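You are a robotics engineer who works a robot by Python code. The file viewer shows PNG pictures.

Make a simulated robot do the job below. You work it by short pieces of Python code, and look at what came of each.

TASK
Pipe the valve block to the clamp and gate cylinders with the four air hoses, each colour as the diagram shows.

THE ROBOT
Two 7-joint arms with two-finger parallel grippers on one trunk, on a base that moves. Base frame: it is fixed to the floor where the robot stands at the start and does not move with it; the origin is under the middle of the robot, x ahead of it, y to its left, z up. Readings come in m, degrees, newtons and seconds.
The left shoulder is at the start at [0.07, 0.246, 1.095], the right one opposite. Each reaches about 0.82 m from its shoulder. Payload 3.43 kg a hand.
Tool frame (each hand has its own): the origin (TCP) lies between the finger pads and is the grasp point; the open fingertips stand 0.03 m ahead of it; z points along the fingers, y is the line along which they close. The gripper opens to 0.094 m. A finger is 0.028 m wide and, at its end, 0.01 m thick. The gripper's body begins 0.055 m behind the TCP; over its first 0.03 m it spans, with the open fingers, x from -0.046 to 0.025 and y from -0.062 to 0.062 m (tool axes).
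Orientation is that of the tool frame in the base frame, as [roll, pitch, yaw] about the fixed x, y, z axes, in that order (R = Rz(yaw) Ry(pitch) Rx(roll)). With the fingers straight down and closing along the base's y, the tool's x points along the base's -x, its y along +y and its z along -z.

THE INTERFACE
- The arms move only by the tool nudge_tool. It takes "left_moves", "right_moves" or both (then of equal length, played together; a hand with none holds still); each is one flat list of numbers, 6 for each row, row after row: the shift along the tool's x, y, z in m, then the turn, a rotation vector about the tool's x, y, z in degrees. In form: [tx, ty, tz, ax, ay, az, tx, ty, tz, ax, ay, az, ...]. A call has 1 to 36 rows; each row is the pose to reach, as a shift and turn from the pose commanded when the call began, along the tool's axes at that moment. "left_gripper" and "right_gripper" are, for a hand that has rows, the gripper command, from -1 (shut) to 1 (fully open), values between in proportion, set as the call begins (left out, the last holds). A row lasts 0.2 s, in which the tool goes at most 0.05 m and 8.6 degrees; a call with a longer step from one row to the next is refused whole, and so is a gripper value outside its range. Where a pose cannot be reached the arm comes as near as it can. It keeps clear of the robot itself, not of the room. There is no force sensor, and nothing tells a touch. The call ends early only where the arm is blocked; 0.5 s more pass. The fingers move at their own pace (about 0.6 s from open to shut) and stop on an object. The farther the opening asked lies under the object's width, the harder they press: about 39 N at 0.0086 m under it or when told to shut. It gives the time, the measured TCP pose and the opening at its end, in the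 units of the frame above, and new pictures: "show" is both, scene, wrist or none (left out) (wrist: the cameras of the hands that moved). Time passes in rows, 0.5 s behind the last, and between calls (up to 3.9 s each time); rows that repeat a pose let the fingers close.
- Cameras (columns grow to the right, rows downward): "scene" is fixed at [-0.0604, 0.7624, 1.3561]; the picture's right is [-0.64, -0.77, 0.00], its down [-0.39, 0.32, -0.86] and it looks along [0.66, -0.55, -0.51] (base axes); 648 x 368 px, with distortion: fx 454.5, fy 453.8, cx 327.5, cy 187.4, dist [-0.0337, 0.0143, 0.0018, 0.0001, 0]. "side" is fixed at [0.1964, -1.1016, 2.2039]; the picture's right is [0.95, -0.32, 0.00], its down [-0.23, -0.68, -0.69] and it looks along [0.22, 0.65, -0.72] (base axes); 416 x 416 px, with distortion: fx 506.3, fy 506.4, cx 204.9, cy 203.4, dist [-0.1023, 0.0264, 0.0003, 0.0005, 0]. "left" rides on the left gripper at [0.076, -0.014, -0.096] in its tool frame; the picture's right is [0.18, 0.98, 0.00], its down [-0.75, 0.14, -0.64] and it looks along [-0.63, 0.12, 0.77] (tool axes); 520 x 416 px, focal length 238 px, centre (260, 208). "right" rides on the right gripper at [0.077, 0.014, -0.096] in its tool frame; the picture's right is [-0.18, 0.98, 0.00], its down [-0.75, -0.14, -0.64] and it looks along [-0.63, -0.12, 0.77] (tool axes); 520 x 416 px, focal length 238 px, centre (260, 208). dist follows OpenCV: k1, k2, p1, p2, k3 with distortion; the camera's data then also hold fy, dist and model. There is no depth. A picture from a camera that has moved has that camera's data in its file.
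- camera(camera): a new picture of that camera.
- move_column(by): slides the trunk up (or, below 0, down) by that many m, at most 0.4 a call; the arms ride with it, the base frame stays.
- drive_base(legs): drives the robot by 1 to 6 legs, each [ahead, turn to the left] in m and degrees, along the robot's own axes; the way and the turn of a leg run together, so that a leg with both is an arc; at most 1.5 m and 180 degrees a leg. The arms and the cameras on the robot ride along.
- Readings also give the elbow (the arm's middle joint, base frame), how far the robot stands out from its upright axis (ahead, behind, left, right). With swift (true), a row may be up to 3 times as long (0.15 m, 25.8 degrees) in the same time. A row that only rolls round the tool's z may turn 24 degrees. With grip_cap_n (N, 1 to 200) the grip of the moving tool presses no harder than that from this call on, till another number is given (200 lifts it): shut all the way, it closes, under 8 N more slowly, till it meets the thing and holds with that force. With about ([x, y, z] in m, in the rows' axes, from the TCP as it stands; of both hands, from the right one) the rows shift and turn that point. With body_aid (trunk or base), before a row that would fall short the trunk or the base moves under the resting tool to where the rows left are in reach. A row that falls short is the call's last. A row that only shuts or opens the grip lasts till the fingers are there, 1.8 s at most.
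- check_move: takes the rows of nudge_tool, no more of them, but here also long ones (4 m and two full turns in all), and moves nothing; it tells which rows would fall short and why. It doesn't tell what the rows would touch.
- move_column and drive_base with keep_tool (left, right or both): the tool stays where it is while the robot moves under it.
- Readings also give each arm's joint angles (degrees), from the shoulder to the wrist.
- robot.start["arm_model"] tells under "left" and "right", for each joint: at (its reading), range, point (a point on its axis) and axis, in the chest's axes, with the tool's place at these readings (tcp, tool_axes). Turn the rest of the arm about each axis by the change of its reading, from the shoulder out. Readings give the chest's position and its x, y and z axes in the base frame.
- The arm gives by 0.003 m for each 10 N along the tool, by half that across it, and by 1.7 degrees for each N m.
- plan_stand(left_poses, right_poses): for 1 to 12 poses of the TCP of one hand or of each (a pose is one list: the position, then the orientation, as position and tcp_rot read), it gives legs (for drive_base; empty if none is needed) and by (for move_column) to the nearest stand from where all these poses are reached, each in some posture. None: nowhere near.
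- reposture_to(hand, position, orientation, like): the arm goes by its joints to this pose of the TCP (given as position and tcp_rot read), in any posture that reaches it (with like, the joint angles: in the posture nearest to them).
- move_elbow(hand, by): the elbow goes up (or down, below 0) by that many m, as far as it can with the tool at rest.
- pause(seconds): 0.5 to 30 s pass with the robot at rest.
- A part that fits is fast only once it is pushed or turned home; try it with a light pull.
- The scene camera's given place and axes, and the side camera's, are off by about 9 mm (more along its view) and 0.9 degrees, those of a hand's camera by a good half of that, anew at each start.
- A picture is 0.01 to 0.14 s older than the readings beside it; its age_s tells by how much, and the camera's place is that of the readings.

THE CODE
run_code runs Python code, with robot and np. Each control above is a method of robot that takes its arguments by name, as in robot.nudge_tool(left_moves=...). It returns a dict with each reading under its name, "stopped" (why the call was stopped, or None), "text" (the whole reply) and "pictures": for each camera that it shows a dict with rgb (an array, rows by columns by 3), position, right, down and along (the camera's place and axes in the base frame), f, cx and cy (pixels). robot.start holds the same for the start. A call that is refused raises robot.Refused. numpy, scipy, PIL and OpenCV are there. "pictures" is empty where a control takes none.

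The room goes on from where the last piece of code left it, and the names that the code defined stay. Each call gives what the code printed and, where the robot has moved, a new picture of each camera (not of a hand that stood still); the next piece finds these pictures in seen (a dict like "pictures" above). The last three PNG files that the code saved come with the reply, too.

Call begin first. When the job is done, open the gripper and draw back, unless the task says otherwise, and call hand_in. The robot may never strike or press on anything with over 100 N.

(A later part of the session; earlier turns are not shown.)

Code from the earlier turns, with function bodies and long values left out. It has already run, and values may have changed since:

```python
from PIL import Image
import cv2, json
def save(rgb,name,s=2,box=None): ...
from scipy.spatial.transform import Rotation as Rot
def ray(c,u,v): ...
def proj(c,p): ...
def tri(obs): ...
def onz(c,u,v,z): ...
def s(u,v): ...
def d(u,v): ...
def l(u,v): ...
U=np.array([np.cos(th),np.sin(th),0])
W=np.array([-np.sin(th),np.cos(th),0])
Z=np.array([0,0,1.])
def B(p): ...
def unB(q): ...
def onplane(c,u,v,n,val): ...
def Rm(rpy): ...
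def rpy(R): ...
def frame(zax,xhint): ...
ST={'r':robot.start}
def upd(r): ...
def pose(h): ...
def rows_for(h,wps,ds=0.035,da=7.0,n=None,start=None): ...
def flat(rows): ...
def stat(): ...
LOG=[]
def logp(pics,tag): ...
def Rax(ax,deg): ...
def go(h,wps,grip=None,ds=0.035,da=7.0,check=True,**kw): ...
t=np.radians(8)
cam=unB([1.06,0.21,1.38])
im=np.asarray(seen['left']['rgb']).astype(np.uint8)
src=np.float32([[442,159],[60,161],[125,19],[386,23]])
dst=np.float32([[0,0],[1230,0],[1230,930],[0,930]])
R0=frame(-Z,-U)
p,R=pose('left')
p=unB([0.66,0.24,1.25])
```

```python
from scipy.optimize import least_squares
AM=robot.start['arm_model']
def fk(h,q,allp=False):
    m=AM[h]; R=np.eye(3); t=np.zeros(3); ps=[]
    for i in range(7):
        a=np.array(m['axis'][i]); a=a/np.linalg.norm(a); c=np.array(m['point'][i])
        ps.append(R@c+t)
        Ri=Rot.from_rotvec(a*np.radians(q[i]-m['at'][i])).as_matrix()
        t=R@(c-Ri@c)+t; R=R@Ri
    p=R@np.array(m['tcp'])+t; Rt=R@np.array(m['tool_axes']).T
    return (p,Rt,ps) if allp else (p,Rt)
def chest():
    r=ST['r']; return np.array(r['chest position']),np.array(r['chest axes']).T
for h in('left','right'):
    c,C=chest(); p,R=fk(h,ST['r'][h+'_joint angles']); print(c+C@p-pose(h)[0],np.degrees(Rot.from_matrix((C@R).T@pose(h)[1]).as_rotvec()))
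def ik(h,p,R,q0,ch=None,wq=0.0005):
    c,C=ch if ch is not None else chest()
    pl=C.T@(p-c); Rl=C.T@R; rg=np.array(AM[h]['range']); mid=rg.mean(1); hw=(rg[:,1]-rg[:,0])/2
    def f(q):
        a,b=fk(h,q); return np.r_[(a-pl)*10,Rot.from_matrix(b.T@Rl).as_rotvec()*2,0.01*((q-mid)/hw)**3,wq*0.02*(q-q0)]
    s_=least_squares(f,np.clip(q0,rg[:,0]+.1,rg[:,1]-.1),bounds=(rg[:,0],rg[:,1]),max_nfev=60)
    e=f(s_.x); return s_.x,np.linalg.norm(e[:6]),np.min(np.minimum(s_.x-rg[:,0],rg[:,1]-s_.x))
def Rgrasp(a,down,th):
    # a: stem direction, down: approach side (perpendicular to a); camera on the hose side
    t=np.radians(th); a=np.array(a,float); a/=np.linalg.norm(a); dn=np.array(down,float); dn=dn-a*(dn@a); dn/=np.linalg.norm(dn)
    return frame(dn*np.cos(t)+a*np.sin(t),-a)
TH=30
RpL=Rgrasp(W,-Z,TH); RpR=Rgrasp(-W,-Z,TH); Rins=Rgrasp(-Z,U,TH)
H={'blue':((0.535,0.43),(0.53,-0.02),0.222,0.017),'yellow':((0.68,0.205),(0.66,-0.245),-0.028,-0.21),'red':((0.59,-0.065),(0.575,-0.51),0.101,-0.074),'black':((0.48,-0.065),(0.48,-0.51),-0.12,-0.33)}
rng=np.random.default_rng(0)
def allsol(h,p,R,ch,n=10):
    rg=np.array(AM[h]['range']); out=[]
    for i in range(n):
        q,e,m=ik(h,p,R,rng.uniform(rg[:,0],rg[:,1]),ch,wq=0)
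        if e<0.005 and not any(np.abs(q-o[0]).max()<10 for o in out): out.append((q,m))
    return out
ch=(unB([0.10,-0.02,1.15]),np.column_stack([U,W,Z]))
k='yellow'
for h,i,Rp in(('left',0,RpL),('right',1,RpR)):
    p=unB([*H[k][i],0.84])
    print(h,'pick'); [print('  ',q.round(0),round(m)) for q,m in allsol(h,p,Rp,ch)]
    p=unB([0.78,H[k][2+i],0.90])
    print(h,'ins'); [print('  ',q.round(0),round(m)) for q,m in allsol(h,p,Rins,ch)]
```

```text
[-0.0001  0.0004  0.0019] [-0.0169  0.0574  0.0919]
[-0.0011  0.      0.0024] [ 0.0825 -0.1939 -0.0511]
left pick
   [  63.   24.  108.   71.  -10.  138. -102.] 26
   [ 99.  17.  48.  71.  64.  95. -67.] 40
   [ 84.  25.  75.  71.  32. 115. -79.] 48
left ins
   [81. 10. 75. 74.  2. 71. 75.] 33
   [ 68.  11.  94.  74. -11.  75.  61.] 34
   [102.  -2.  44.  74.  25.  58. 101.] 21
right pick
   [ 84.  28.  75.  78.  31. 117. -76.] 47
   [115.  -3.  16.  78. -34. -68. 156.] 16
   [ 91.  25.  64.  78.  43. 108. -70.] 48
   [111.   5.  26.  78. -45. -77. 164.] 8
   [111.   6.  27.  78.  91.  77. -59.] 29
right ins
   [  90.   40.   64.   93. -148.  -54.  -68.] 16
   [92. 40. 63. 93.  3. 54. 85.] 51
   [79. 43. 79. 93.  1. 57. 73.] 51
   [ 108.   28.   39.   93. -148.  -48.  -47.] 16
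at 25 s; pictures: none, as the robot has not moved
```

```python
qp=np.array([84,25,75,71,32,115,-79.]); qi=np.array([80,25,77,85,2,60,75.])
for ub,wb,zc,hd in [(0.19,0,1.15,0),(0.13,0,1.15,0),(0.19,0,1.22,0),(0.16,-0.06,1.15,0),(0.16,-0.06,1.08,0)]:
    ch=(unB([ub,wb,zc]),Rax(Z,hd)@np.column_stack([U,W,Z])); print('base',ub,wb,zc,hd)
    for k in H:
        o=[]
        for h,i,Rp in(('left',0,RpL),('right',1,RpR)):
            q,e,m=ik(h,unB([*H[k][i],0.84]),Rp,qp,ch); o.append('%s pick e%.3f m%d q4 %d'%(h[0],e,m,q[3]))
            q,e,m=ik(h,unB([0.78,H[k][2+i],0.90]),Rins,qi,ch); o.append('%s ins e%.3f m%d q4 %d'%(h[0],e,m,q[3]))
        print('  ',k,' | '.join(o))
```

```text
base 0.19 0 1.15 0
   blue l pick e0.000 m14 q4 129 | l ins e0.000 m29 q4 114 | r pick e0.000 m23 q4 100 | r ins e0.000 m38 q4 94
   yellow l pick e0.000 m48 q4 95 | l ins e0.000 m35 q4 92 | r pick e0.000 m41 q4 102 | r ins e0.000 m29 q4 114
   red l pick e0.000 m9 q4 70 | l ins e0.000 m35 q4 108 | r pick e0.000 m28 q4 115 | r ins e0.000 m38 q4 105
   black l pick e0.000 m9 q4 89 | l ins e0.000 m19 q4 74 | r pick e0.000 m12 q4 131 | r ins e0.000 m31 q4 112
base 0.13 0 1.15 0
   blue l pick e0.000 m26 q4 117 | l ins e0.000 m43 q4 100 | r pick e0.000 m23 q4 90 | r ins e0.000 m34 q4 80
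   yellow l pick e0.000 m42 q4 79 | l ins e0.000 m32 q4 78 | r pick e0.000 m51 q4 87 | r ins e0.000 m43 q4 100
   red l pick e0.000 m6 q4 54 | l ins e0.000 m49 q4 94 | r pick e0.000 m41 q4 102 | r ins e0.000 m48 q4 92
   black l pick e0.000 m10 q4 80 | l ins e0.000 m14 q4 57 | r pick e0.000 m22 q4 121 | r ins e0.000 m44 q4 99
base 0.19 0 1.22 0
   blue l pick e0.000 m22 q4 121 | l ins e0.000 m37 q4 106 | r pick e0.000 m22 q4 93 | r ins e0.000 m35 q4 86
   yellow l pick e0.000 m44 q4 87 | l ins e0.000 m34 q4 84 | r pick e0.000 m48 q4 95 | r ins e0.000 m37 q4 106
   red l pick e0.000 m8 q4 61 | l ins e0.000 m43 q4 100 | r pick e0.000 m36 q4 107 | r ins e0.000 m45 q4 98
   black l pick e0.000 m9 q4 82 | l ins e0.000 m16 q4 65 | r pick e0.000 m20 q4 123 | r ins e0.000 m39 q4 104
base 0.16 -0.06 1.15 0
   blue l pick e0.000 m24 q4 119 | l ins e0.000 m36 q4 107 | r pick e0.000 m14 q4 83 | r ins e0.000 m25 q4 76
   yellow l pick e0.000 m52 q4 91 | l ins e0.000 m44 q4 94 | r pick e0.000 m44 q4 91 | r ins e0.000 m38 q4 105
   red l pick e0.000 m18 q4 78 | l ins e0.000 m37 q4 106 | r pick e0.000 m29 q4 114 | r ins e0.000 m41 q4 92
   black l pick e0.000 m20 q4 99 | l ins e0.000 m28 q4 80 | r pick e0.000 m11 q4 132 | r ins e0.000 m35 q4 108
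base 0.16 -0.06 1.08 0
   blue l pick e0.000 m20 q4 123 | l ins e0.000 m31 q4 112 | r pick e0.000 m14 q4 87 | r ins e0.000 m26 q4 82
   yellow l pick e0.000 m47 q4 96 | l ins e0.000 m44 q4 99 | r pick e0.000 m46 q4 95 | r ins e0.000 m33 q4 110
   red l pick e0.000 m20 q4 83 | l ins e0.000 m32 q4 111 | r pick e0.000 m24 q4 119 | r ins e0.000 m42 q4 97
   black l pick e0.000 m20 q4 103 | l ins e0.000 m29 q4 85 | r pick e0.000 m6 q4 137 | r ins e0.000 m30 q4 113
at 25 s; pictures: none, as the robot has not moved
```

```python
r=upd(robot.drive_base(legs=[[0,20],[-0.146,0],[0,-20],[0.10,0]]))
r=upd(robot.move_column(by=-0.06)); r=upd(robot.pause(seconds=1.5)); stat()
for h,p in(('right',unB([0.68,-0.28,1.15])),('left',unB([0.68,0.18,1.15]))):
    q,e,m=ik(h,p,Rins,qi); print(h,q.round(0),e,m)
    try:
        r=upd(robot.reposture_to(hand=h,position=list(p),orientation=list(rpy(Rins)),like=list(q)))
    except robot.Refused as ex: print('refused',ex)
stat()
```

```text
left B [0.627  0.1863 1.1878] z [-0.003  0.    -1.   ] x [-1.     0.007  0.003] w 0.0939 q [169.6, 5.7, 5.0, 99.6, 17.5, -84.0, 30.5] elb [0.304 0.22  1.462]
right B [ 0.5059 -0.1074  1.1721] z [ 0.  0. -1.] x [-1.    0.01  0.  ] w 0.0939 q [140.3, 30.9, 72.4, 115.0, 101.7, 100.5, -136.3] elb [ 0.395 -0.424  1.381]
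t 32.9 base [ 0.1526 -0.0508] 13.7 chest z 1.1841 [-0.763, 0.077]
right [113.  70.  78. 134.  24.  79.  51.] 4.7301514758186604e-05 10.448628154257335
left [114.  72.  78. 134.  24.  80.  50.] 5.081303211813361e-05 9.557504822450852
left B [0.6802 0.1807 1.1507] z [ 0.866 -0.    -0.5  ] x [ 0.5   -0.     0.866] w 0.0939 q [118.0, 72.0, 73.7, 134.3, 24.8, 78.7, 51.2] elb [0.331 0.461 1.23 ]
right B [ 0.6799 -0.2802  1.1497] z [ 0.868  0.005 -0.497] x [0.497 0.001 0.868] w 0.0939 q [114.5, 70.6, 77.0, 133.6, 24.2, 78.9, 51.1] elb [ 0.332 -0.562  1.228]
t 40.5 base [ 0.1526 -0.0508] 13.7 chest z 1.1818 [-0.763, 0.077]
at 40 s; pictures: scene, right, left, side
```

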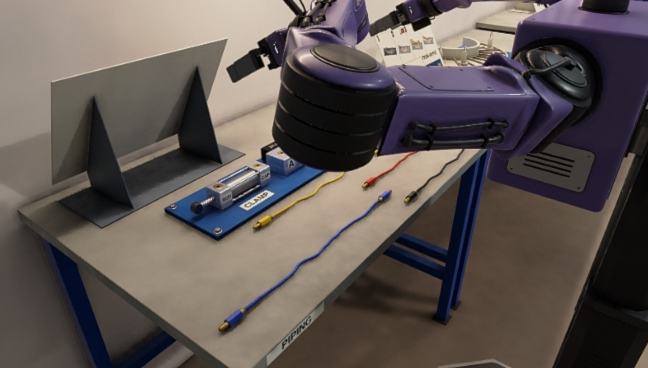

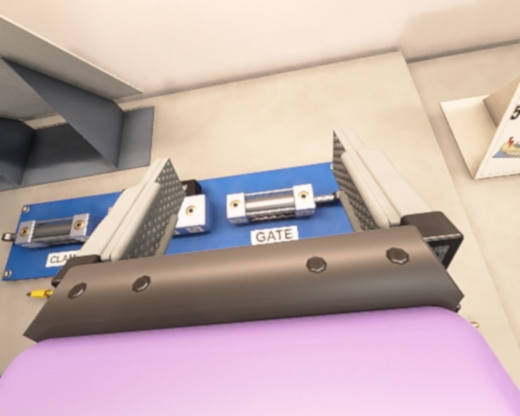

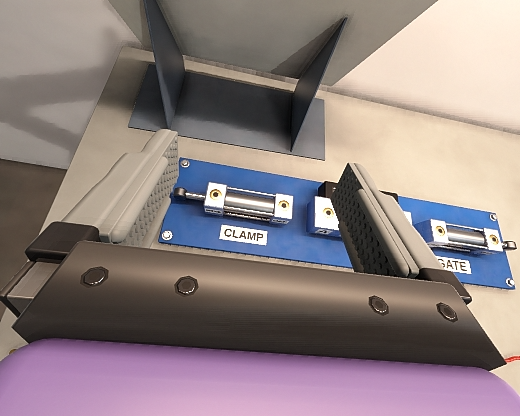

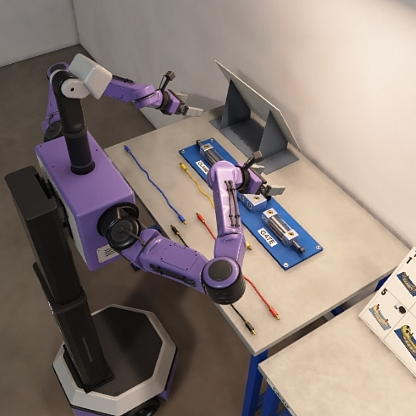

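```python
logp({'left':seen['left'],'right':seen['right']},'ins_high')
def rows2(wl,wr,ds=0.035,da=7.0):
    n=None
    for h,w in(('left',wl),('right',wr)):
        pp,Rp=pose(h); k=[]
        for p,R in w:
            k.append(max(1,int(np.ceil(max(np.linalg.norm(p-pp)/ds,np.degrees(Rot.from_matrix(Rp.T@R).magnitude())/da)-1e-9)))); pp,Rp=p,R
        n=k if n is None else [max(a,b) for a,b in zip(n,k)]
    return rows_for('left',wl,n=n),rows_for('right',wr,n=n)
def go2(wl,wr,gl=None,gr=None,ds=0.035,da=7.0,check=True,**kw):
    a,b=rows2(wl,wr,ds,da); assert len(a)<=36,len(a)
    A={'left_moves':flat(a),'right_moves':flat(b)}
    if check:
        c=robot.check_move(**A)
        if check=='only': print(c['text']); return c
        if 'every row is in reach' not in c['text']: print(c['text']); raise RuntimeError('not in reach')
    if gl is not None: A['left_gripper']=gl
    if gr is not None: A['right_gripper']=gr
    A.update(kw)
    return upd(robot.nudge_tool(**A))
def snap(tag,hs=('left','right'),wait=0.6):
    if wait: upd(robot.pause(seconds=wait))
    out={}
    for h in hs:
        r=upd(robot.camera(camera=h)); logp({h:r['pictures'][h]},tag); out[h]=LOG[-1]
    return out
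r=go2([(unB([0.78,0.16,0.96]),Rins)],[(unB([0.78,-0.27,0.96]),Rins)],ds=0.025); stat()
o=snap('cal0'); 
save(o['left']['c']['rgb'],'l.png',4,(120,60,440,280)); save(o['right']['c']['rgb'],'r.png',4,(100,60,420,280))
print(robot.camera(camera='left').keys())
```

```text
left B [0.7778 0.1576 0.958 ] z [ 0.866  0.004 -0.5  ] x [ 0.5   -0.001  0.866] w 0.0939 q [88.5, 52.6, 69.4, 108.2, -1.8, 61.5, 77.0] elb [0.419 0.406 1.175]
right B [ 0.781  -0.2707  0.9584] z [ 0.863 -0.007 -0.505] x [ 0.505 -0.001  0.863] w 0.0939 q [88.6, 52.5, 69.7, 107.3, -0.3, 60.1, 76.1] elb [ 0.414 -0.511  1.172]
t 43.1 base [ 0.1526 -0.0508] 13.7 chest z 1.1892 [-0.763, 0.077]
dict_keys(['stopped', 'text', 'taken', 'pictures'])
at 44 s; pictures: scene, right, left, side, l.png, r.png
```

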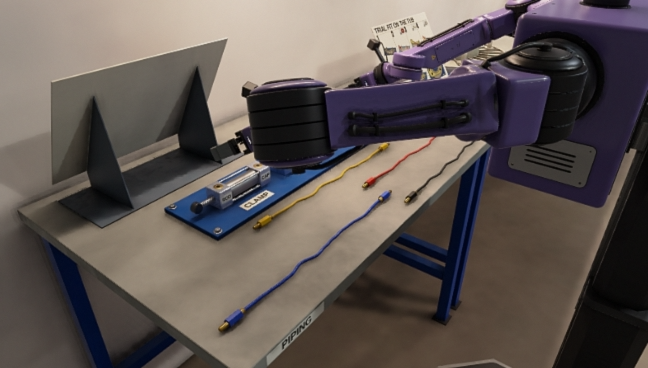

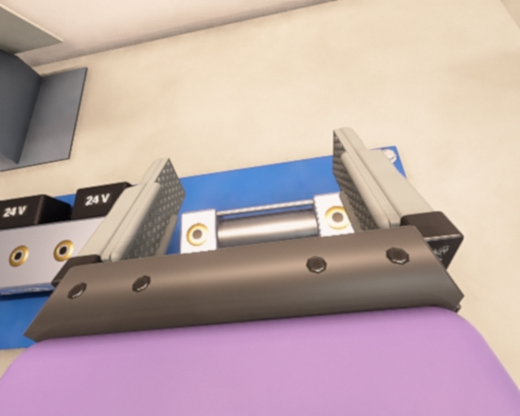

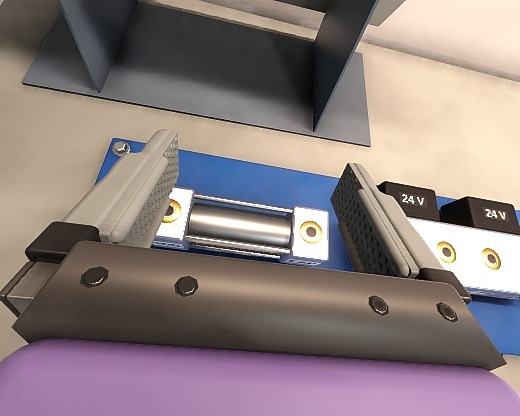

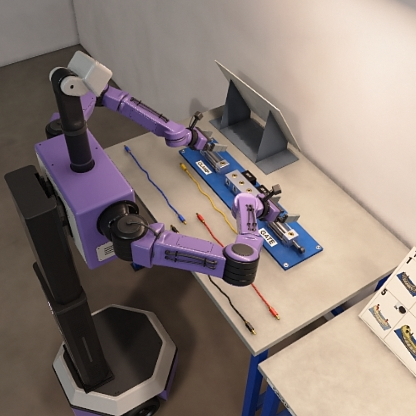

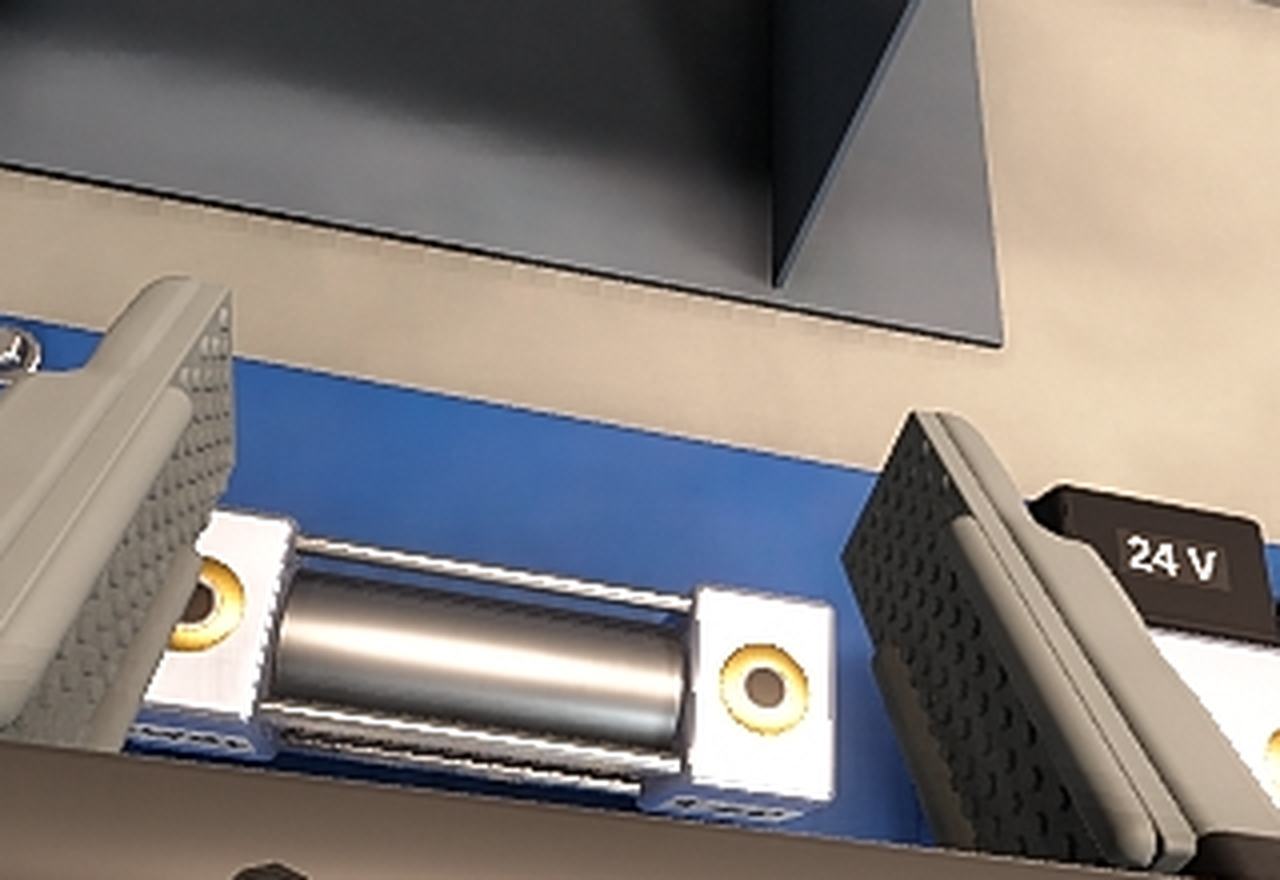

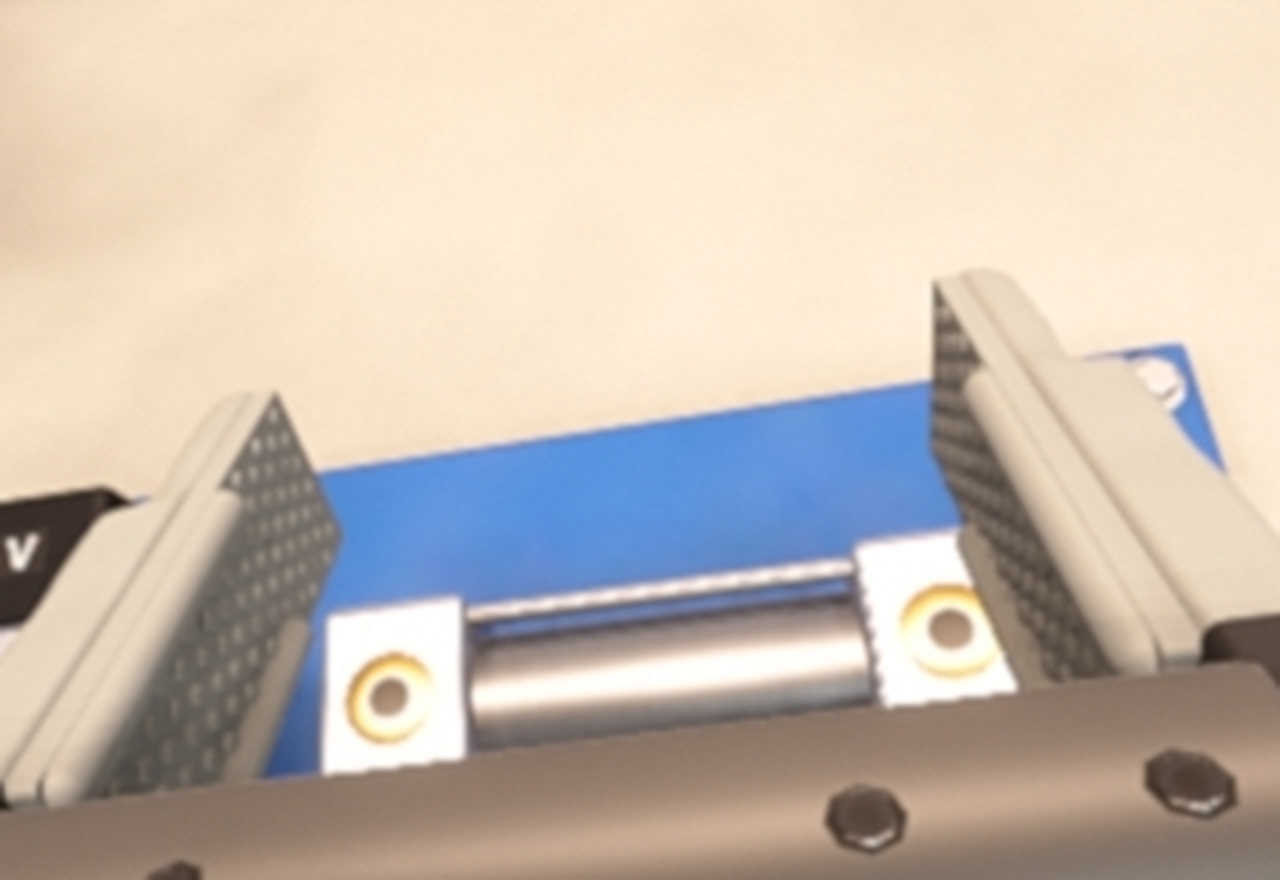

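```python
def Ro(yaw=0,th=30,roll=0): return Rax(Z,yaw)@Rgrasp(-Z,U,th)@Rax([0,0,1],roll)
views=[
 ((0.72,0.16,0.94,0,20,0),(0.72,-0.27,0.94,0,20,0)),
 ((0.76,0.22,0.94,0,30,0),(0.76,-0.10,0.94,0,30,0)),
 ((0.72,0.24,0.98,-25,30,0),(0.72,-0.04,0.98,20,30,0)),
 ((0.78,0.26,1.00,-30,45,15),(0.78,0.02,0.96,30,40,-15)),
 ((0.74,0.12,0.96,15,25,-20),(0.74,-0.18,0.96,-15,25,20)),
 ((0.76,-0.02,0.94,0,30,0),(0.76,-0.33,0.94,0,30,0)),
 ((0.72,-0.08,0.98,-20,30,0),(0.72,-0.36,0.98,25,30,0)),
 ((0.78,-0.13,0.96,-30,40,15),(0.78,-0.38,1.00,30,45,-15)),
 ((0.70,0.02,1.04,-10,15,25),(0.70,-0.26,1.04,10,15,-25)),
]
for i,(a,b) in enumerate(views):
    r=go2([(unB(a[:3]),Ro(*a[3:]))],[(unB(b[:3]),Ro(*b[3:]))],ds=0.025,da=6)
    if r['stopped']: break
    snap('cal%d'%(i+1))
stat()
def sheet(es,name,cols=3,s=1.0):
    ims=[np.asarray(e['c']['rgb']).astype(np.uint8) if isinstance(e,dict) else e for e in es]
    while len(ims)%cols: ims.append(np.zeros_like(ims[0]))
    save(np.vstack([np.hstack(ims[i:i+cols]) for i in range(0,len(ims),cols)]),name,s)
sheet([e for e in LOG if e['cam']=='left' and e['tag'].startswith('cal')][1:],'l.png')
sheet([e for e in LOG if e['cam']=='right' and e['tag'].startswith('cal')][1:],'r.png')
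```

```text
left B [0.6988 0.015  1.0419] z [ 0.951 -0.165 -0.26 ] x [ 0.16  -0.458  0.875] w 0.0939 q [110.5, 33.5, 52.4, 124.8, -17.7, 84.0, 68.5] elb [0.467 0.336 1.263]
right B [ 0.7006 -0.2595  1.0387] z [ 0.952  0.161 -0.26 ] x [0.161 0.459 0.874] w 0.0939 q [100.6, 67.9, 59.1, 130.5, -22.3, 59.5, 60.7] elb [ 0.353 -0.557  1.202]
t 66.2 base [ 0.1526 -0.0508] 13.7 chest z 1.1909 [-0.769, 0.071]
at 66 s; pictures: scene, right, left, side, l.png, r.png
```

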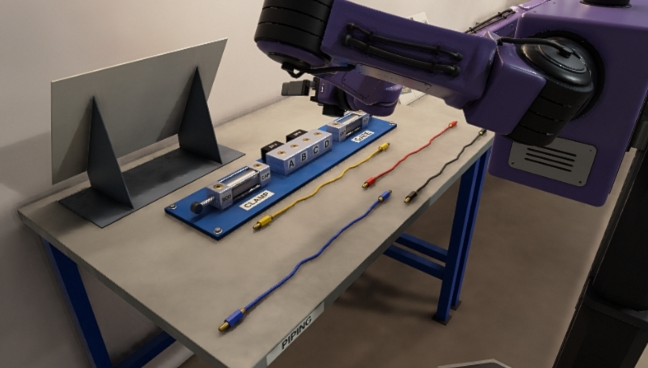

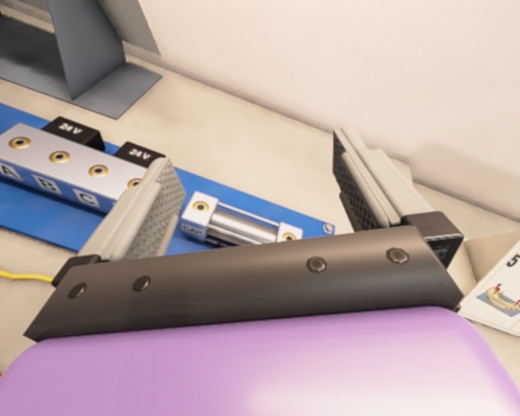

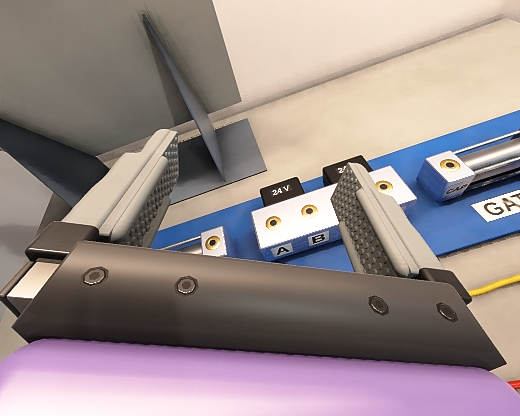

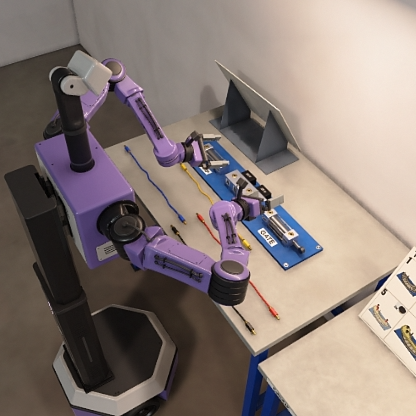

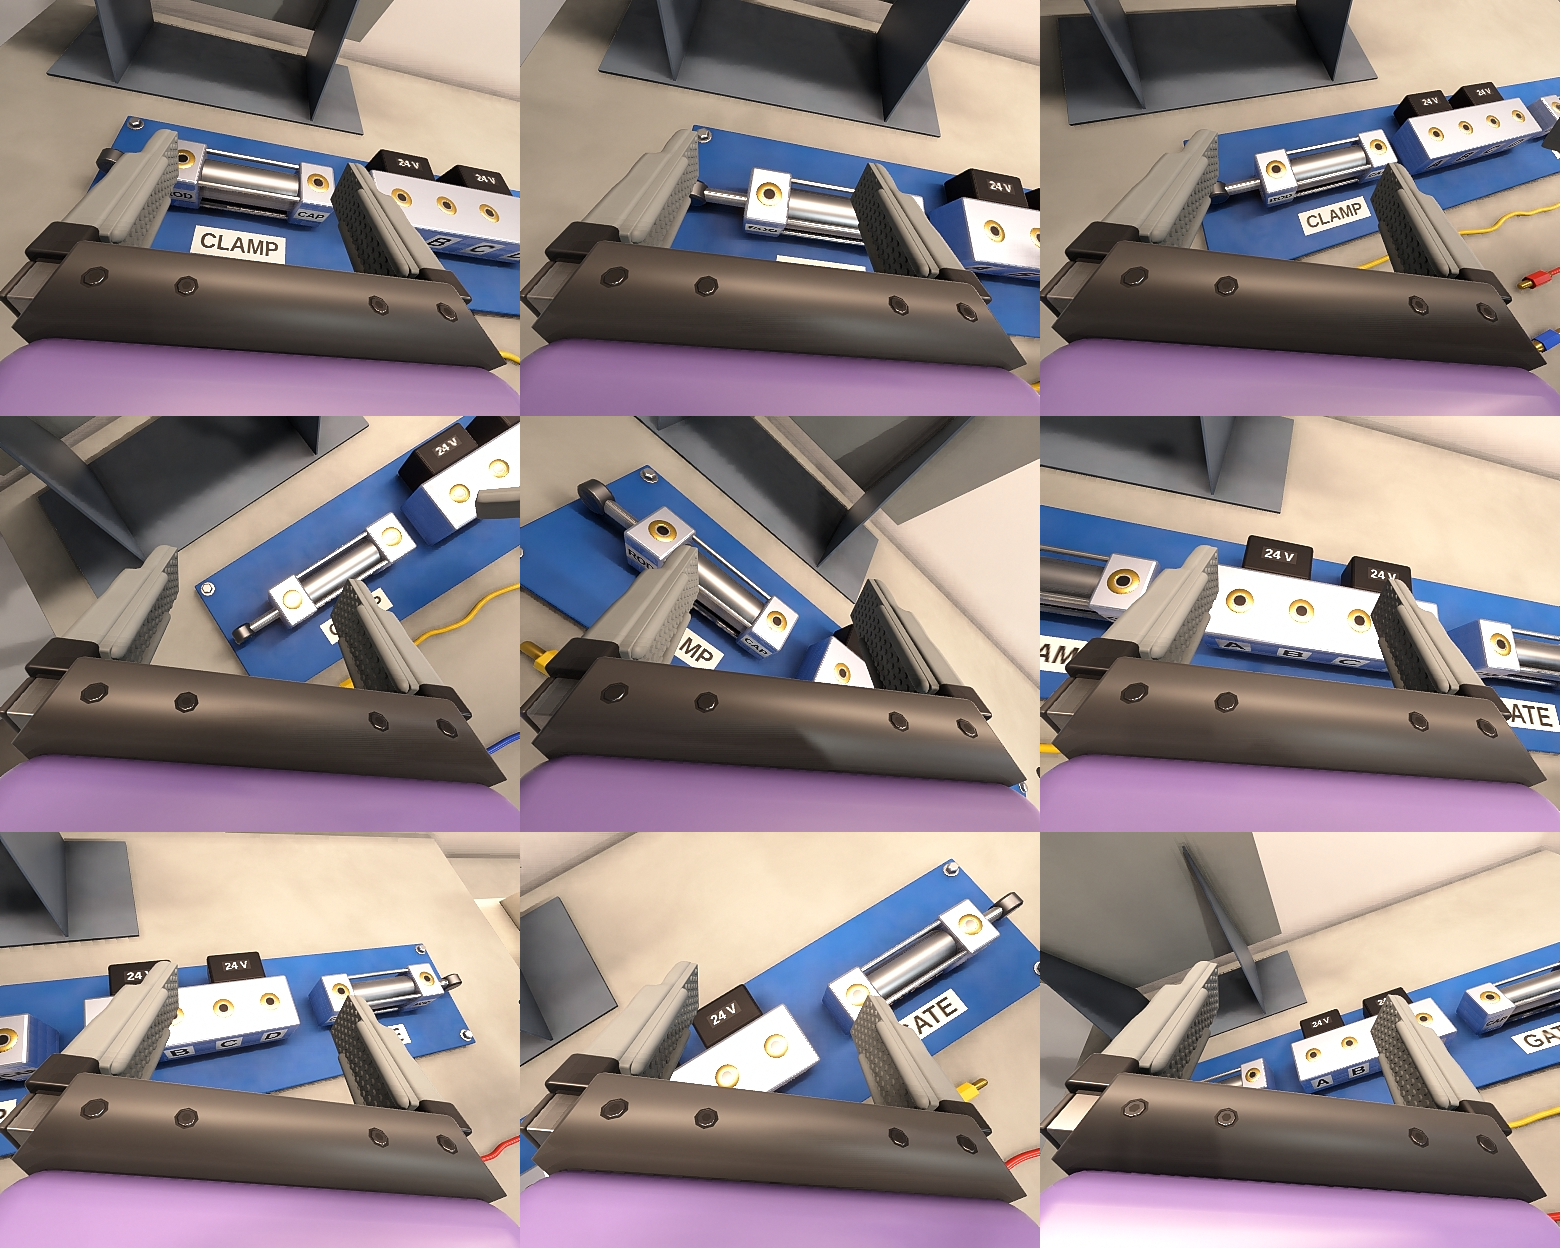

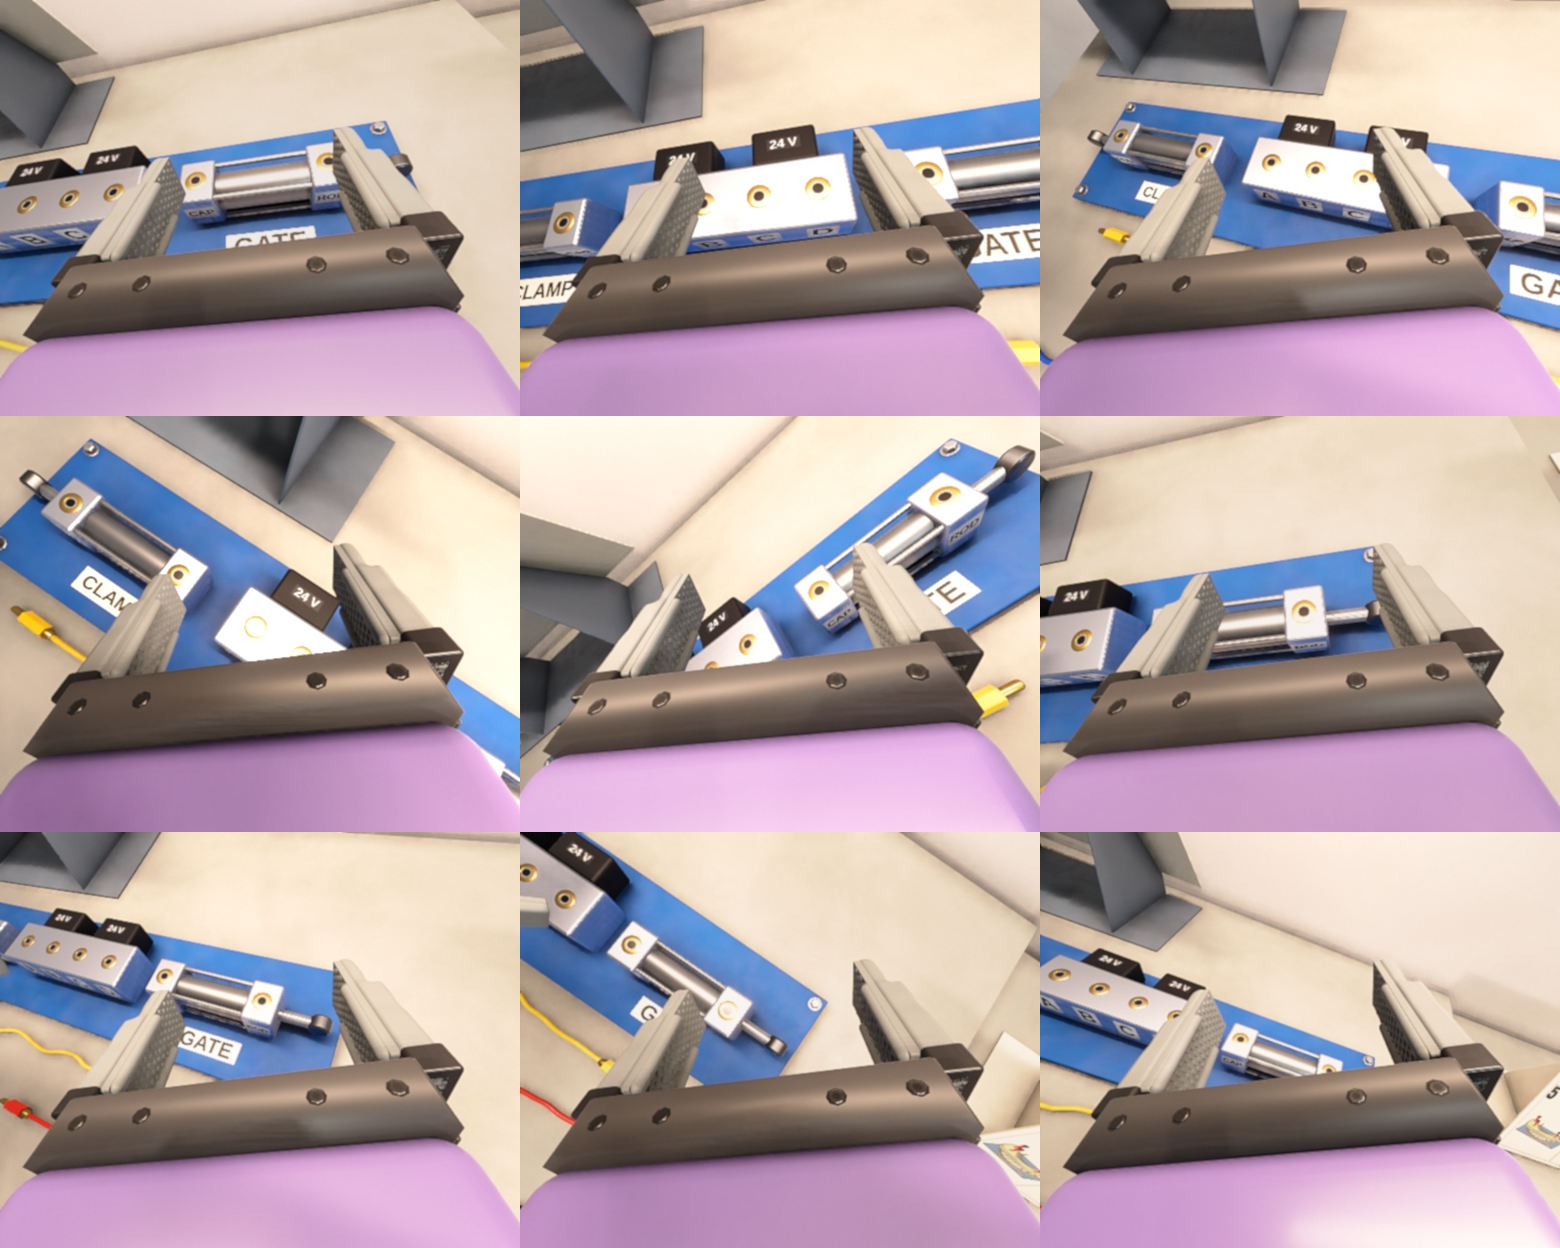

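```python
def camRT(c):
    Rc=np.column_stack([c['right'],c['down'],c['along']]); u_,_,vt=np.linalg.svd(Rc); return np.array(c['position'],float),u_@vt
NOM={}
for h in('left','right'):
    ts=[];Rs=[]
    for e in LOG:
        if e['cam']==h and e['tag'].startswith('cal'):
            t,Rc=camRT(e['c']); ts.append(e['R'].T@(t-e['p'])); Rs.append(e['R'].T@Rc)
    m=Rot.from_matrix(Rs).mean(); NOM[h]=(np.mean(ts,0),m.as_matrix())
    print(h,np.mean(ts,0),np.std(ts,0),np.degrees((Rot.from_matrix(Rs)*m.inv()).magnitude()).round(2))
PN=['cROD','cCAP','A','B','C','D','gCAP','gROD']
P0={n:unB([0.797,w,0.868]) for n,w in zip(PN,[0.222,0.101,0.017,-0.028,-0.074,-0.12,-0.21,-0.33])}
def discs(rgb):
    im=np.asarray(rgb).astype(np.float32); g=im.mean(2); out=[]
    big=cv2.resize(im,None,fx=4,fy=4,interpolation=cv2.INTER_CUBIC); G=big[...,0]
    yel=(big[...,0]-big[...,2])
    bh=cv2.morphologyEx(G,cv2.MORPH_CLOSE,cv2.getStructuringElement(cv2.MORPH_ELLIPSE,(61,61)))
    m=((G<0.62*bh)&(bh>140)).astype(np.uint8)
    n,lab,st,cen=cv2.connectedComponentsWithStats(m)
    for i in range(1,n):
        x,y,w,hh,a=st[i]
        if not(100<a<2600) or max(w,hh)>2*min(w,hh) or a<0.6*w*hh: continue
        x0,y0=max(0,x-25),max(0,y-25); sub=(lab[y0:y+hh+25,x0:x+w+25]==i).astype(np.uint8)
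        k=int(max(w,hh)*0.45)
        ring=(cv2.dilate(sub,np.ones((2*k+1,2*k+1),np.uint8))>0)&~(cv2.dilate(sub,np.ones((7,7),np.uint8))>0)
        yy=yel[y0:y+hh+25,x0:x+w+25][ring]
        if np.median(yy)>45 and np.median(G[y0:y+hh+25,x0:x+w+25][ring])>150: out.append(((cen[i][0]+.5)/4-.5,(cen[i][1]+.5)/4-.5,np.sqrt(a/np.pi)/4))
    return out
OBS=[]
for i,e in enumerate(LOG):
    if e['cam'] in('left','right') and (e['tag'].startswith('cal') or e['tag']=='ins_high'):
        ds=discs(e['c']['rgb']); s_=''
        for n in PN:
            if (P0[n]-e['c']['position'])@e['c']['along']<0.05: continue
            uv=proj(e['c'],P0[n])
            if ds:
                j=min(ds,key=lambda q:np.hypot(q[0]-uv[0],q[1]-uv[1]))
                if np.hypot(j[0]-uv[0],j[1]-uv[1])<15: OBS.append((i,n,j[0],j[1])); s_+=' %s(%.1f,%.1f)'%(n,j[0]-uv[0],j[1]-uv[1])
        print(i,e['cam'],e['tag'],len(ds),s_)
```

```text
left [ 0.0763 -0.0146 -0.0965] [0.0006 0.0007 0.0009] [0.04 0.14 0.07 0.04 0.08 0.18 0.07 0.11 0.07 0.12]
right [ 0.0763  0.0147 -0.0967] [0.001  0.0008 0.0013] [0.17 0.05 0.1  0.07 0.16 0.11 0.04 0.18 0.12 0.07]
11 left ins_high 5  cROD(-2.0,-0.6) cCAP(0.3,0.8) A(1.4,1.6) gCAP(5.1,3.9) gROD(6.5,4.9)
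12 right ins_high 2  D(-4.0,-0.9) gCAP(-6.1,0.2)
13 left cal0 4  cROD(-4.1,0.3) cCAP(3.7,2.9)
14 right cal0 2  C(-13.4,1.0)
15 left cal1 4  cCAP(4.2,-1.8) A(9.2,0.5) B(14.8,2.2)
16 right cal1 4  D(-11.1,-3.9) gCAP(-11.7,-2.5)
17 left cal2 2  cROD(-0.2,-1.7) A(13.3,3.8)
18 right cal2 4  C(-4.5,-2.3) D(1.9,-2.3) gCAP(0.6,-0.2)
19 left cal3 7  cROD(1.3,-1.8) cCAP(6.1,-1.0) A(7.9,-0.3) B(10.7,-0.5) C(12.5,-0.4) D(-11.3,5.2) gCAP(11.4,0.9)
20 right cal3 7  cCAP(-11.8,-4.9) A(-10.2,-3.2) B(-5.8,-1.6) C(-1.6,0.0) gCAP(0.3,3.6)
21 left cal4 0 
22 right cal4 3  cCAP(-14.0,-3.7)
23 left cal5 3  cROD(-5.8,-9.5) cCAP(1.3,-1.0) A(4.4,3.2)
24 right cal5 3  D(-4.4,-2.9) gCAP(-4.6,-1.2) gROD(5.6,-6.2)
25 left cal6 5  A(-7.5,0.6) B(1.5,2.9) C(8.4,4.7)
26 right cal6 1 
27 left cal7 5  C(3.6,0.7) D(8.4,0.6) gCAP(6.8,1.8) gROD(11.0,2.2)
28 right cal7 6  A(6.1,-1.2) B(10.1,0.5) C(14.2,2.1) D(-12.6,-4.1) gROD(-12.2,-0.2)
29 left cal8 0 
30 right cal8 4 
31 left cal9 5  cCAP(-4.2,0.6) A(-1.2,0.5) B(3.2,-0.5) D(11.0,-2.1) gCAP(10.4,-0.9)
32 right cal9 6  C(-11.0,-5.0) D(-8.5,-3.7) gCAP(-9.8,-2.8) gROD(-6.0,-0.7)
at 66 s; pictures: none, as the robot has not moved
```

```python
DET={i:discs(e['c']['rgb']) for i,e in enumerate(LOG) if e['cam'] in('left','right') and (e['tag'].startswith('cal') or e['tag']=='ins_high')}
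def toolpose(e):
    # mean of the two noisy readings of the same pose
    t,Rc=camRT(e['c']); tn,Rn=NOM[e['cam']]; R2=Rc@Rn.T; p2=t-R2@tn
    return (p2+e['p'])/2,Rot.from_matrix([R2,e['R']]).mean().as_matrix()
for h in('left','right'):
    sg=-1 if h=='left' else 1
    NOM[h]=(np.array([0.0763,sg*0.0146,-0.0966]),NOM[h][1])
CAL={h:dict(t=NOM[h][0].copy(),R=NOM[h][1].copy(),f=237.6) for h in NOM}
def cam_of(e,cal=None,dp=None):
    h=e['cam']; k=(cal or CAL)[h]; p,R=e.get('tp') or toolpose(e)
    if dp is not None: p=p+dp[:3]; R=Rot.from_rotvec(dp[3:]).as_matrix()@R
    Rc=R@k['R']; return dict(position=p+R@k['t'],right=Rc[:,0],down=Rc[:,1],along=Rc[:,2],f=k['f'],cx=259.5,cy=207.5)
for i in DET: LOG[i]['tp']=toolpose(LOG[i])
def assoc(PP,rad):
    O=[]
    for i,ds in DET.items():
        c=cam_of(LOG[i]); uv={n:proj(c,PP[n]) for n in PN if (PP[n]-c['position'])@c['along']>0.05}
        for q in ds:
            n=min(uv,key=lambda n:np.hypot(*(uv[n]-q[:2])))
            if np.hypot(*(uv[n]-q[:2]))<rad: O.append((i,n,q[0],q[1]))
    return O
def ba(O,PP,perview=False,sp=0.0007,sr=np.radians(0.1),spx=0.4,fitf=True):
    ids=sorted({o[0] for o in O})
    def unpack(x):
        cal={h:dict(t=NOM[h][0]+x[7*j:7*j+3],R=NOM[h][1]@Rot.from_rotvec(x[7*j+3:7*j+6]).as_matrix(),f=237.6*(1+x[7*j+6])) for j,h in enumerate(('left','right'))}
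        pp={n:PP[n]+x[14+3*j:17+3*j] for j,n in enumerate(PN)}
        dv={i:(x[38+6*j:44+6*j] if perview else None) for j,i in enumerate(ids)}
        return cal,pp,dv
    def f(x):
        cal,pp,dv=unpack(x); cs={i:cam_of(LOG[i],cal,dv[i]) for i in ids}
        r=[(proj(cs[i],pp[n])-[u,v])/spx for i,n,u,v in O]
        pr=np.tile([0.005]*3+[0.012]*3+[0.02 if fitf else 1e-5],2)
        r.append(x[:14]/pr)
        if perview: r.append(x[38:]/np.tile([sp]*3+[sr]*3,len(ids)))
        return np.concatenate(r)
    s_=least_squares(f,np.zeros(38+(6*len(ids) if perview else 0)),loss='soft_l1',f_scale=2.0,x_scale=0.001,max_nfev=40)
    res=f(s_.x)[:2*len(O)].reshape(-1,2)*spx
    return unpack(s_.x),res,s_
PP={n:p+0.012*Z for n,p in P0.items()}
for rad in(14,8,5):
    O=assoc(PP,rad); (cal,PP,dv),res,s_=ba(O,PP); CAL=cal
    print(rad,len(O),'rms',np.sqrt((res**2).mean()),np.median(np.abs(res)),s_.x[:14])
for n in PN: print(n,B(PP[n]))
```

```text
14 78 rms 0.5372377372945654 0.3135344800419375 [-0.0076  0.0009  0.004   0.0051  0.0037 -0.0032 -0.0084 -0.0035  0.0028
 -0.0031 -0.0047  0.0092 -0.0057  0.0104]
8 79 rms 0.5375818783249697 0.3269550724515824 [-0.0076  0.0009  0.004   0.0052  0.0038 -0.0031 -0.0083 -0.0033  0.0031
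 -0.0031 -0.005   0.0085 -0.0061  0.0117]
5 79 rms 0.5375818783787911 0.32695509369112585 [-0.0076  0.0009  0.004   0.0052  0.0038 -0.0031 -0.0083 -0.0033  0.0031
 -0.0031 -0.005   0.0085 -0.0061  0.0117]
cROD [0.7916 0.2212 0.8755]
cCAP [0.7896 0.1011 0.8767]
A [0.7887 0.0179 0.8763]
B [ 0.7881 -0.0303  0.8762]
C [ 0.7875 -0.078   0.8763]
D [ 0.7867 -0.1258  0.8766]
gCAP [ 0.7857 -0.2089  0.8767]
gROD [ 0.7841 -0.328   0.8777]
at 66 s; pictures: none, as the robot has not moved
```

```python
def tcam(h,cal=None):
    k=(cal or CAL)[h]; return dict(position=k['t'],right=k['R'][:,0],down=k['R'][:,1],along=k['R'][:,2],f=k['f'],cx=259.5,cy=207.5)
FT={'left':{(1,1):(348.75,162.5),(-1,1):(330.25,198.75),(1,-1):(177.75,132.0),(-1,-1):(178,175.75)},
    'right':{(1,1):(100+934/4-.5,60+281/4-.5),(-1,1):(100+933/4-.5,60+455/4-.5),(1,-1):(100+274/4-.5,60+392/4-.5),(-1,-1):(100+341/4-.5,60+535/4-.5)}}
for fitf in(True,False):
    (cal,PP2,dv),res,s_=ba(O,PP,perview=True,fitf=fitf,spx=0.25)
    print('fitf',fitf,'rms',np.sqrt((res**2).mean()),s_.cost,s_.x[:14]); print('view sd',np.std(s_.x[38:].reshape(-1,6),0))
    J=s_.jac; cov=np.linalg.inv(J.T@J); print('sd',np.sqrt(np.diag(cov))[:17])
    for n in PN: print(n,B(PP2[n]))
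    for h in FT:
        for (sx,sy),uv in FT[h].items():
            print(h,sx,sy,onplane(tcam(h,cal),*uv,np.array([0,1.,0]),sy*0.047), (proj(tcam(h,cal),[sx*0.014,sy*0.047,0.03])-uv).round(1))
```

```text
fitf True rms 0.09446466090829285 24.65493324588433 [-0.0052 -0.0003  0.0021  0.0021  0.0059 -0.0029  0.004  -0.0049  0.002
 -0.0017 -0.0041  0.0102 -0.0051 -0.0015]
view sd [0.0003 0.0004 0.0005 0.0007 0.0003 0.0005]
sd [0.0012 0.0008 0.0014 0.0028 0.0019 0.0016 0.005  0.0013 0.0009 0.0015
 0.0026 0.0022 0.0016 0.0073 0.0009 0.0008 0.0013]
cROD [0.7912 0.2214 0.8765]
cCAP [0.7895 0.1014 0.8768]
A [0.7884 0.0183 0.877 ]
B [ 0.7877 -0.0297  0.8771]
C [ 0.7871 -0.0776  0.8772]
D [ 0.7864 -0.1255  0.8773]
gCAP [ 0.7853 -0.2085  0.8773]
gROD [ 0.7839 -0.3281  0.8773]
left 1 1 [0.0157 0.047  0.0238] [-4.4 -2.6]
left -1 1 [-0.0111  0.047   0.0249] [-3.4 -1.4]
left 1 -1 [ 0.0146 -0.047   0.0264] [ 1.8 -1.6]
left -1 -1 [-0.0113 -0.047   0.0243] [ 2.5 -1.3]
right 1 1 [0.0155 0.047  0.0247] [-2.4 -1.1]
right -1 1 [-0.0107  0.047   0.0228] [-2.9 -1.7]
right 1 -1 [ 0.0148 -0.047   0.0264] [ 2.3 -1.8]
right -1 -1 [-0.0115 -0.047   0.0262] [ 2.7 -0.4]
fitf False rms 0.0953710591562363 25.002023728472004 [-0.0056 -0.0002  0.0027  0.0021  0.0054 -0.0029  0.     -0.0046  0.0021
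 -0.002  -0.004   0.0101 -0.0052 -0.    ]
view sd [0.0003 0.0004 0.0005 0.0007 0.0002 0.0006]
sd [0.0011 0.0008 0.0012 0.0028 0.0018 0.0016 0.     0.001  0.0008 0.0012
 0.0026 0.0018 0.0016 0.     0.0009 0.0007 0.0013]
cROD [0.7912 0.2216 0.8764]
cCAP [0.7896 0.1015 0.8768]
A [0.7885 0.0183 0.8769]
B [ 0.7878 -0.0297  0.8771]
C [ 0.7871 -0.0777  0.8772]
D [ 0.7865 -0.1255  0.8773]
gCAP [ 0.7853 -0.2085  0.8774]
gROD [ 0.7839 -0.3282  0.8775]
left 1 1 [0.0156 0.047  0.0241] [-4.2 -2.6]
left -1 1 [-0.0113  0.047   0.0251] [-3.3 -1.3]
left 1 -1 [ 0.0144 -0.047   0.0268] [ 1.6 -1.7]
left -1 -1 [-0.0114 -0.047   0.0246] [ 2.4 -1.3]
right 1 1 [0.0158 0.047  0.0243] [-2.6 -0.9]
right -1 1 [-0.0103  0.047   0.0224] [-3.  -1.5]
right 1 -1 [ 0.0148 -0.047   0.0264] [ 2.3 -1.6]
right -1 -1 [-0.0114 -0.047   0.0263] [ 2.7 -0.3]
at 66 s; pictures: none, as the robot has not moved
```

```python
CAL=cal; PP=PP2
dvec=PP['cROD']-PP['gROD']; th=np.arctan2(-dvec[0],dvec[1]); print(np.degrees(th))
U=np.array([np.cos(th),np.sin(th),0]); W=np.array([-np.sin(th),np.cos(th),0])
for n in PN: print(n,B(PP[n]))
RpL=Rgrasp(W,-Z,TH); RpR=Rgrasp(-W,-Z,TH); Rins=Rgrasp(-Z,U,TH)
r=go2([(unB([0.68,0.16,1.02]),Rins),(unB([0.665,0.21,0.93]),RpL)],[(unB([0.68,-0.26,1.02]),Rins),(unB([0.655,-0.25,0.93]),RpR)],ds=0.025,da=6.5); stat()
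o=snap('yel0')
save(o['left']['c']['rgb'],'l.png',4,(120,60,440,280)); save(o['right']['c']['rgb'],'r.png',4,(100,60,420,280))
```

```text
13.233582433011913
cROD [0.7882 0.2321 0.8764]
cCAP [0.7882 0.112  0.8768]
A [0.7881 0.0288 0.8769]
B [ 0.7881 -0.0192  0.8771]
C [ 0.7881 -0.0671  0.8772]
D [ 0.7881 -0.115   0.8773]
gCAP [ 0.788  -0.198   0.8774]
gROD [ 0.7882 -0.3177  0.8775]
left B [0.665  0.2135 0.93  ] z [ 0.     0.503 -0.864] x [ 0.003 -0.864 -0.503] w 0.0939 q [120.2, 22.1, 33.8, 96.2, 75.6, 86.8, -57.6] elb [0.471 0.295 1.304]
right B [ 0.6561 -0.249   0.9298] z [ 0.003 -0.502 -0.865] x [-0.003  0.865 -0.502] w 0.0939 q [114.0, 21.0, 44.6, 95.9, 68.4, 96.7, -54.9] elb [ 0.485 -0.375  1.282]
t 71.8 base [ 0.1533 -0.0488] 13.7 chest z 1.1865 [-0.769, 0.071]
at 72 s; pictures: scene, right, left, side, l.png, r.png
```

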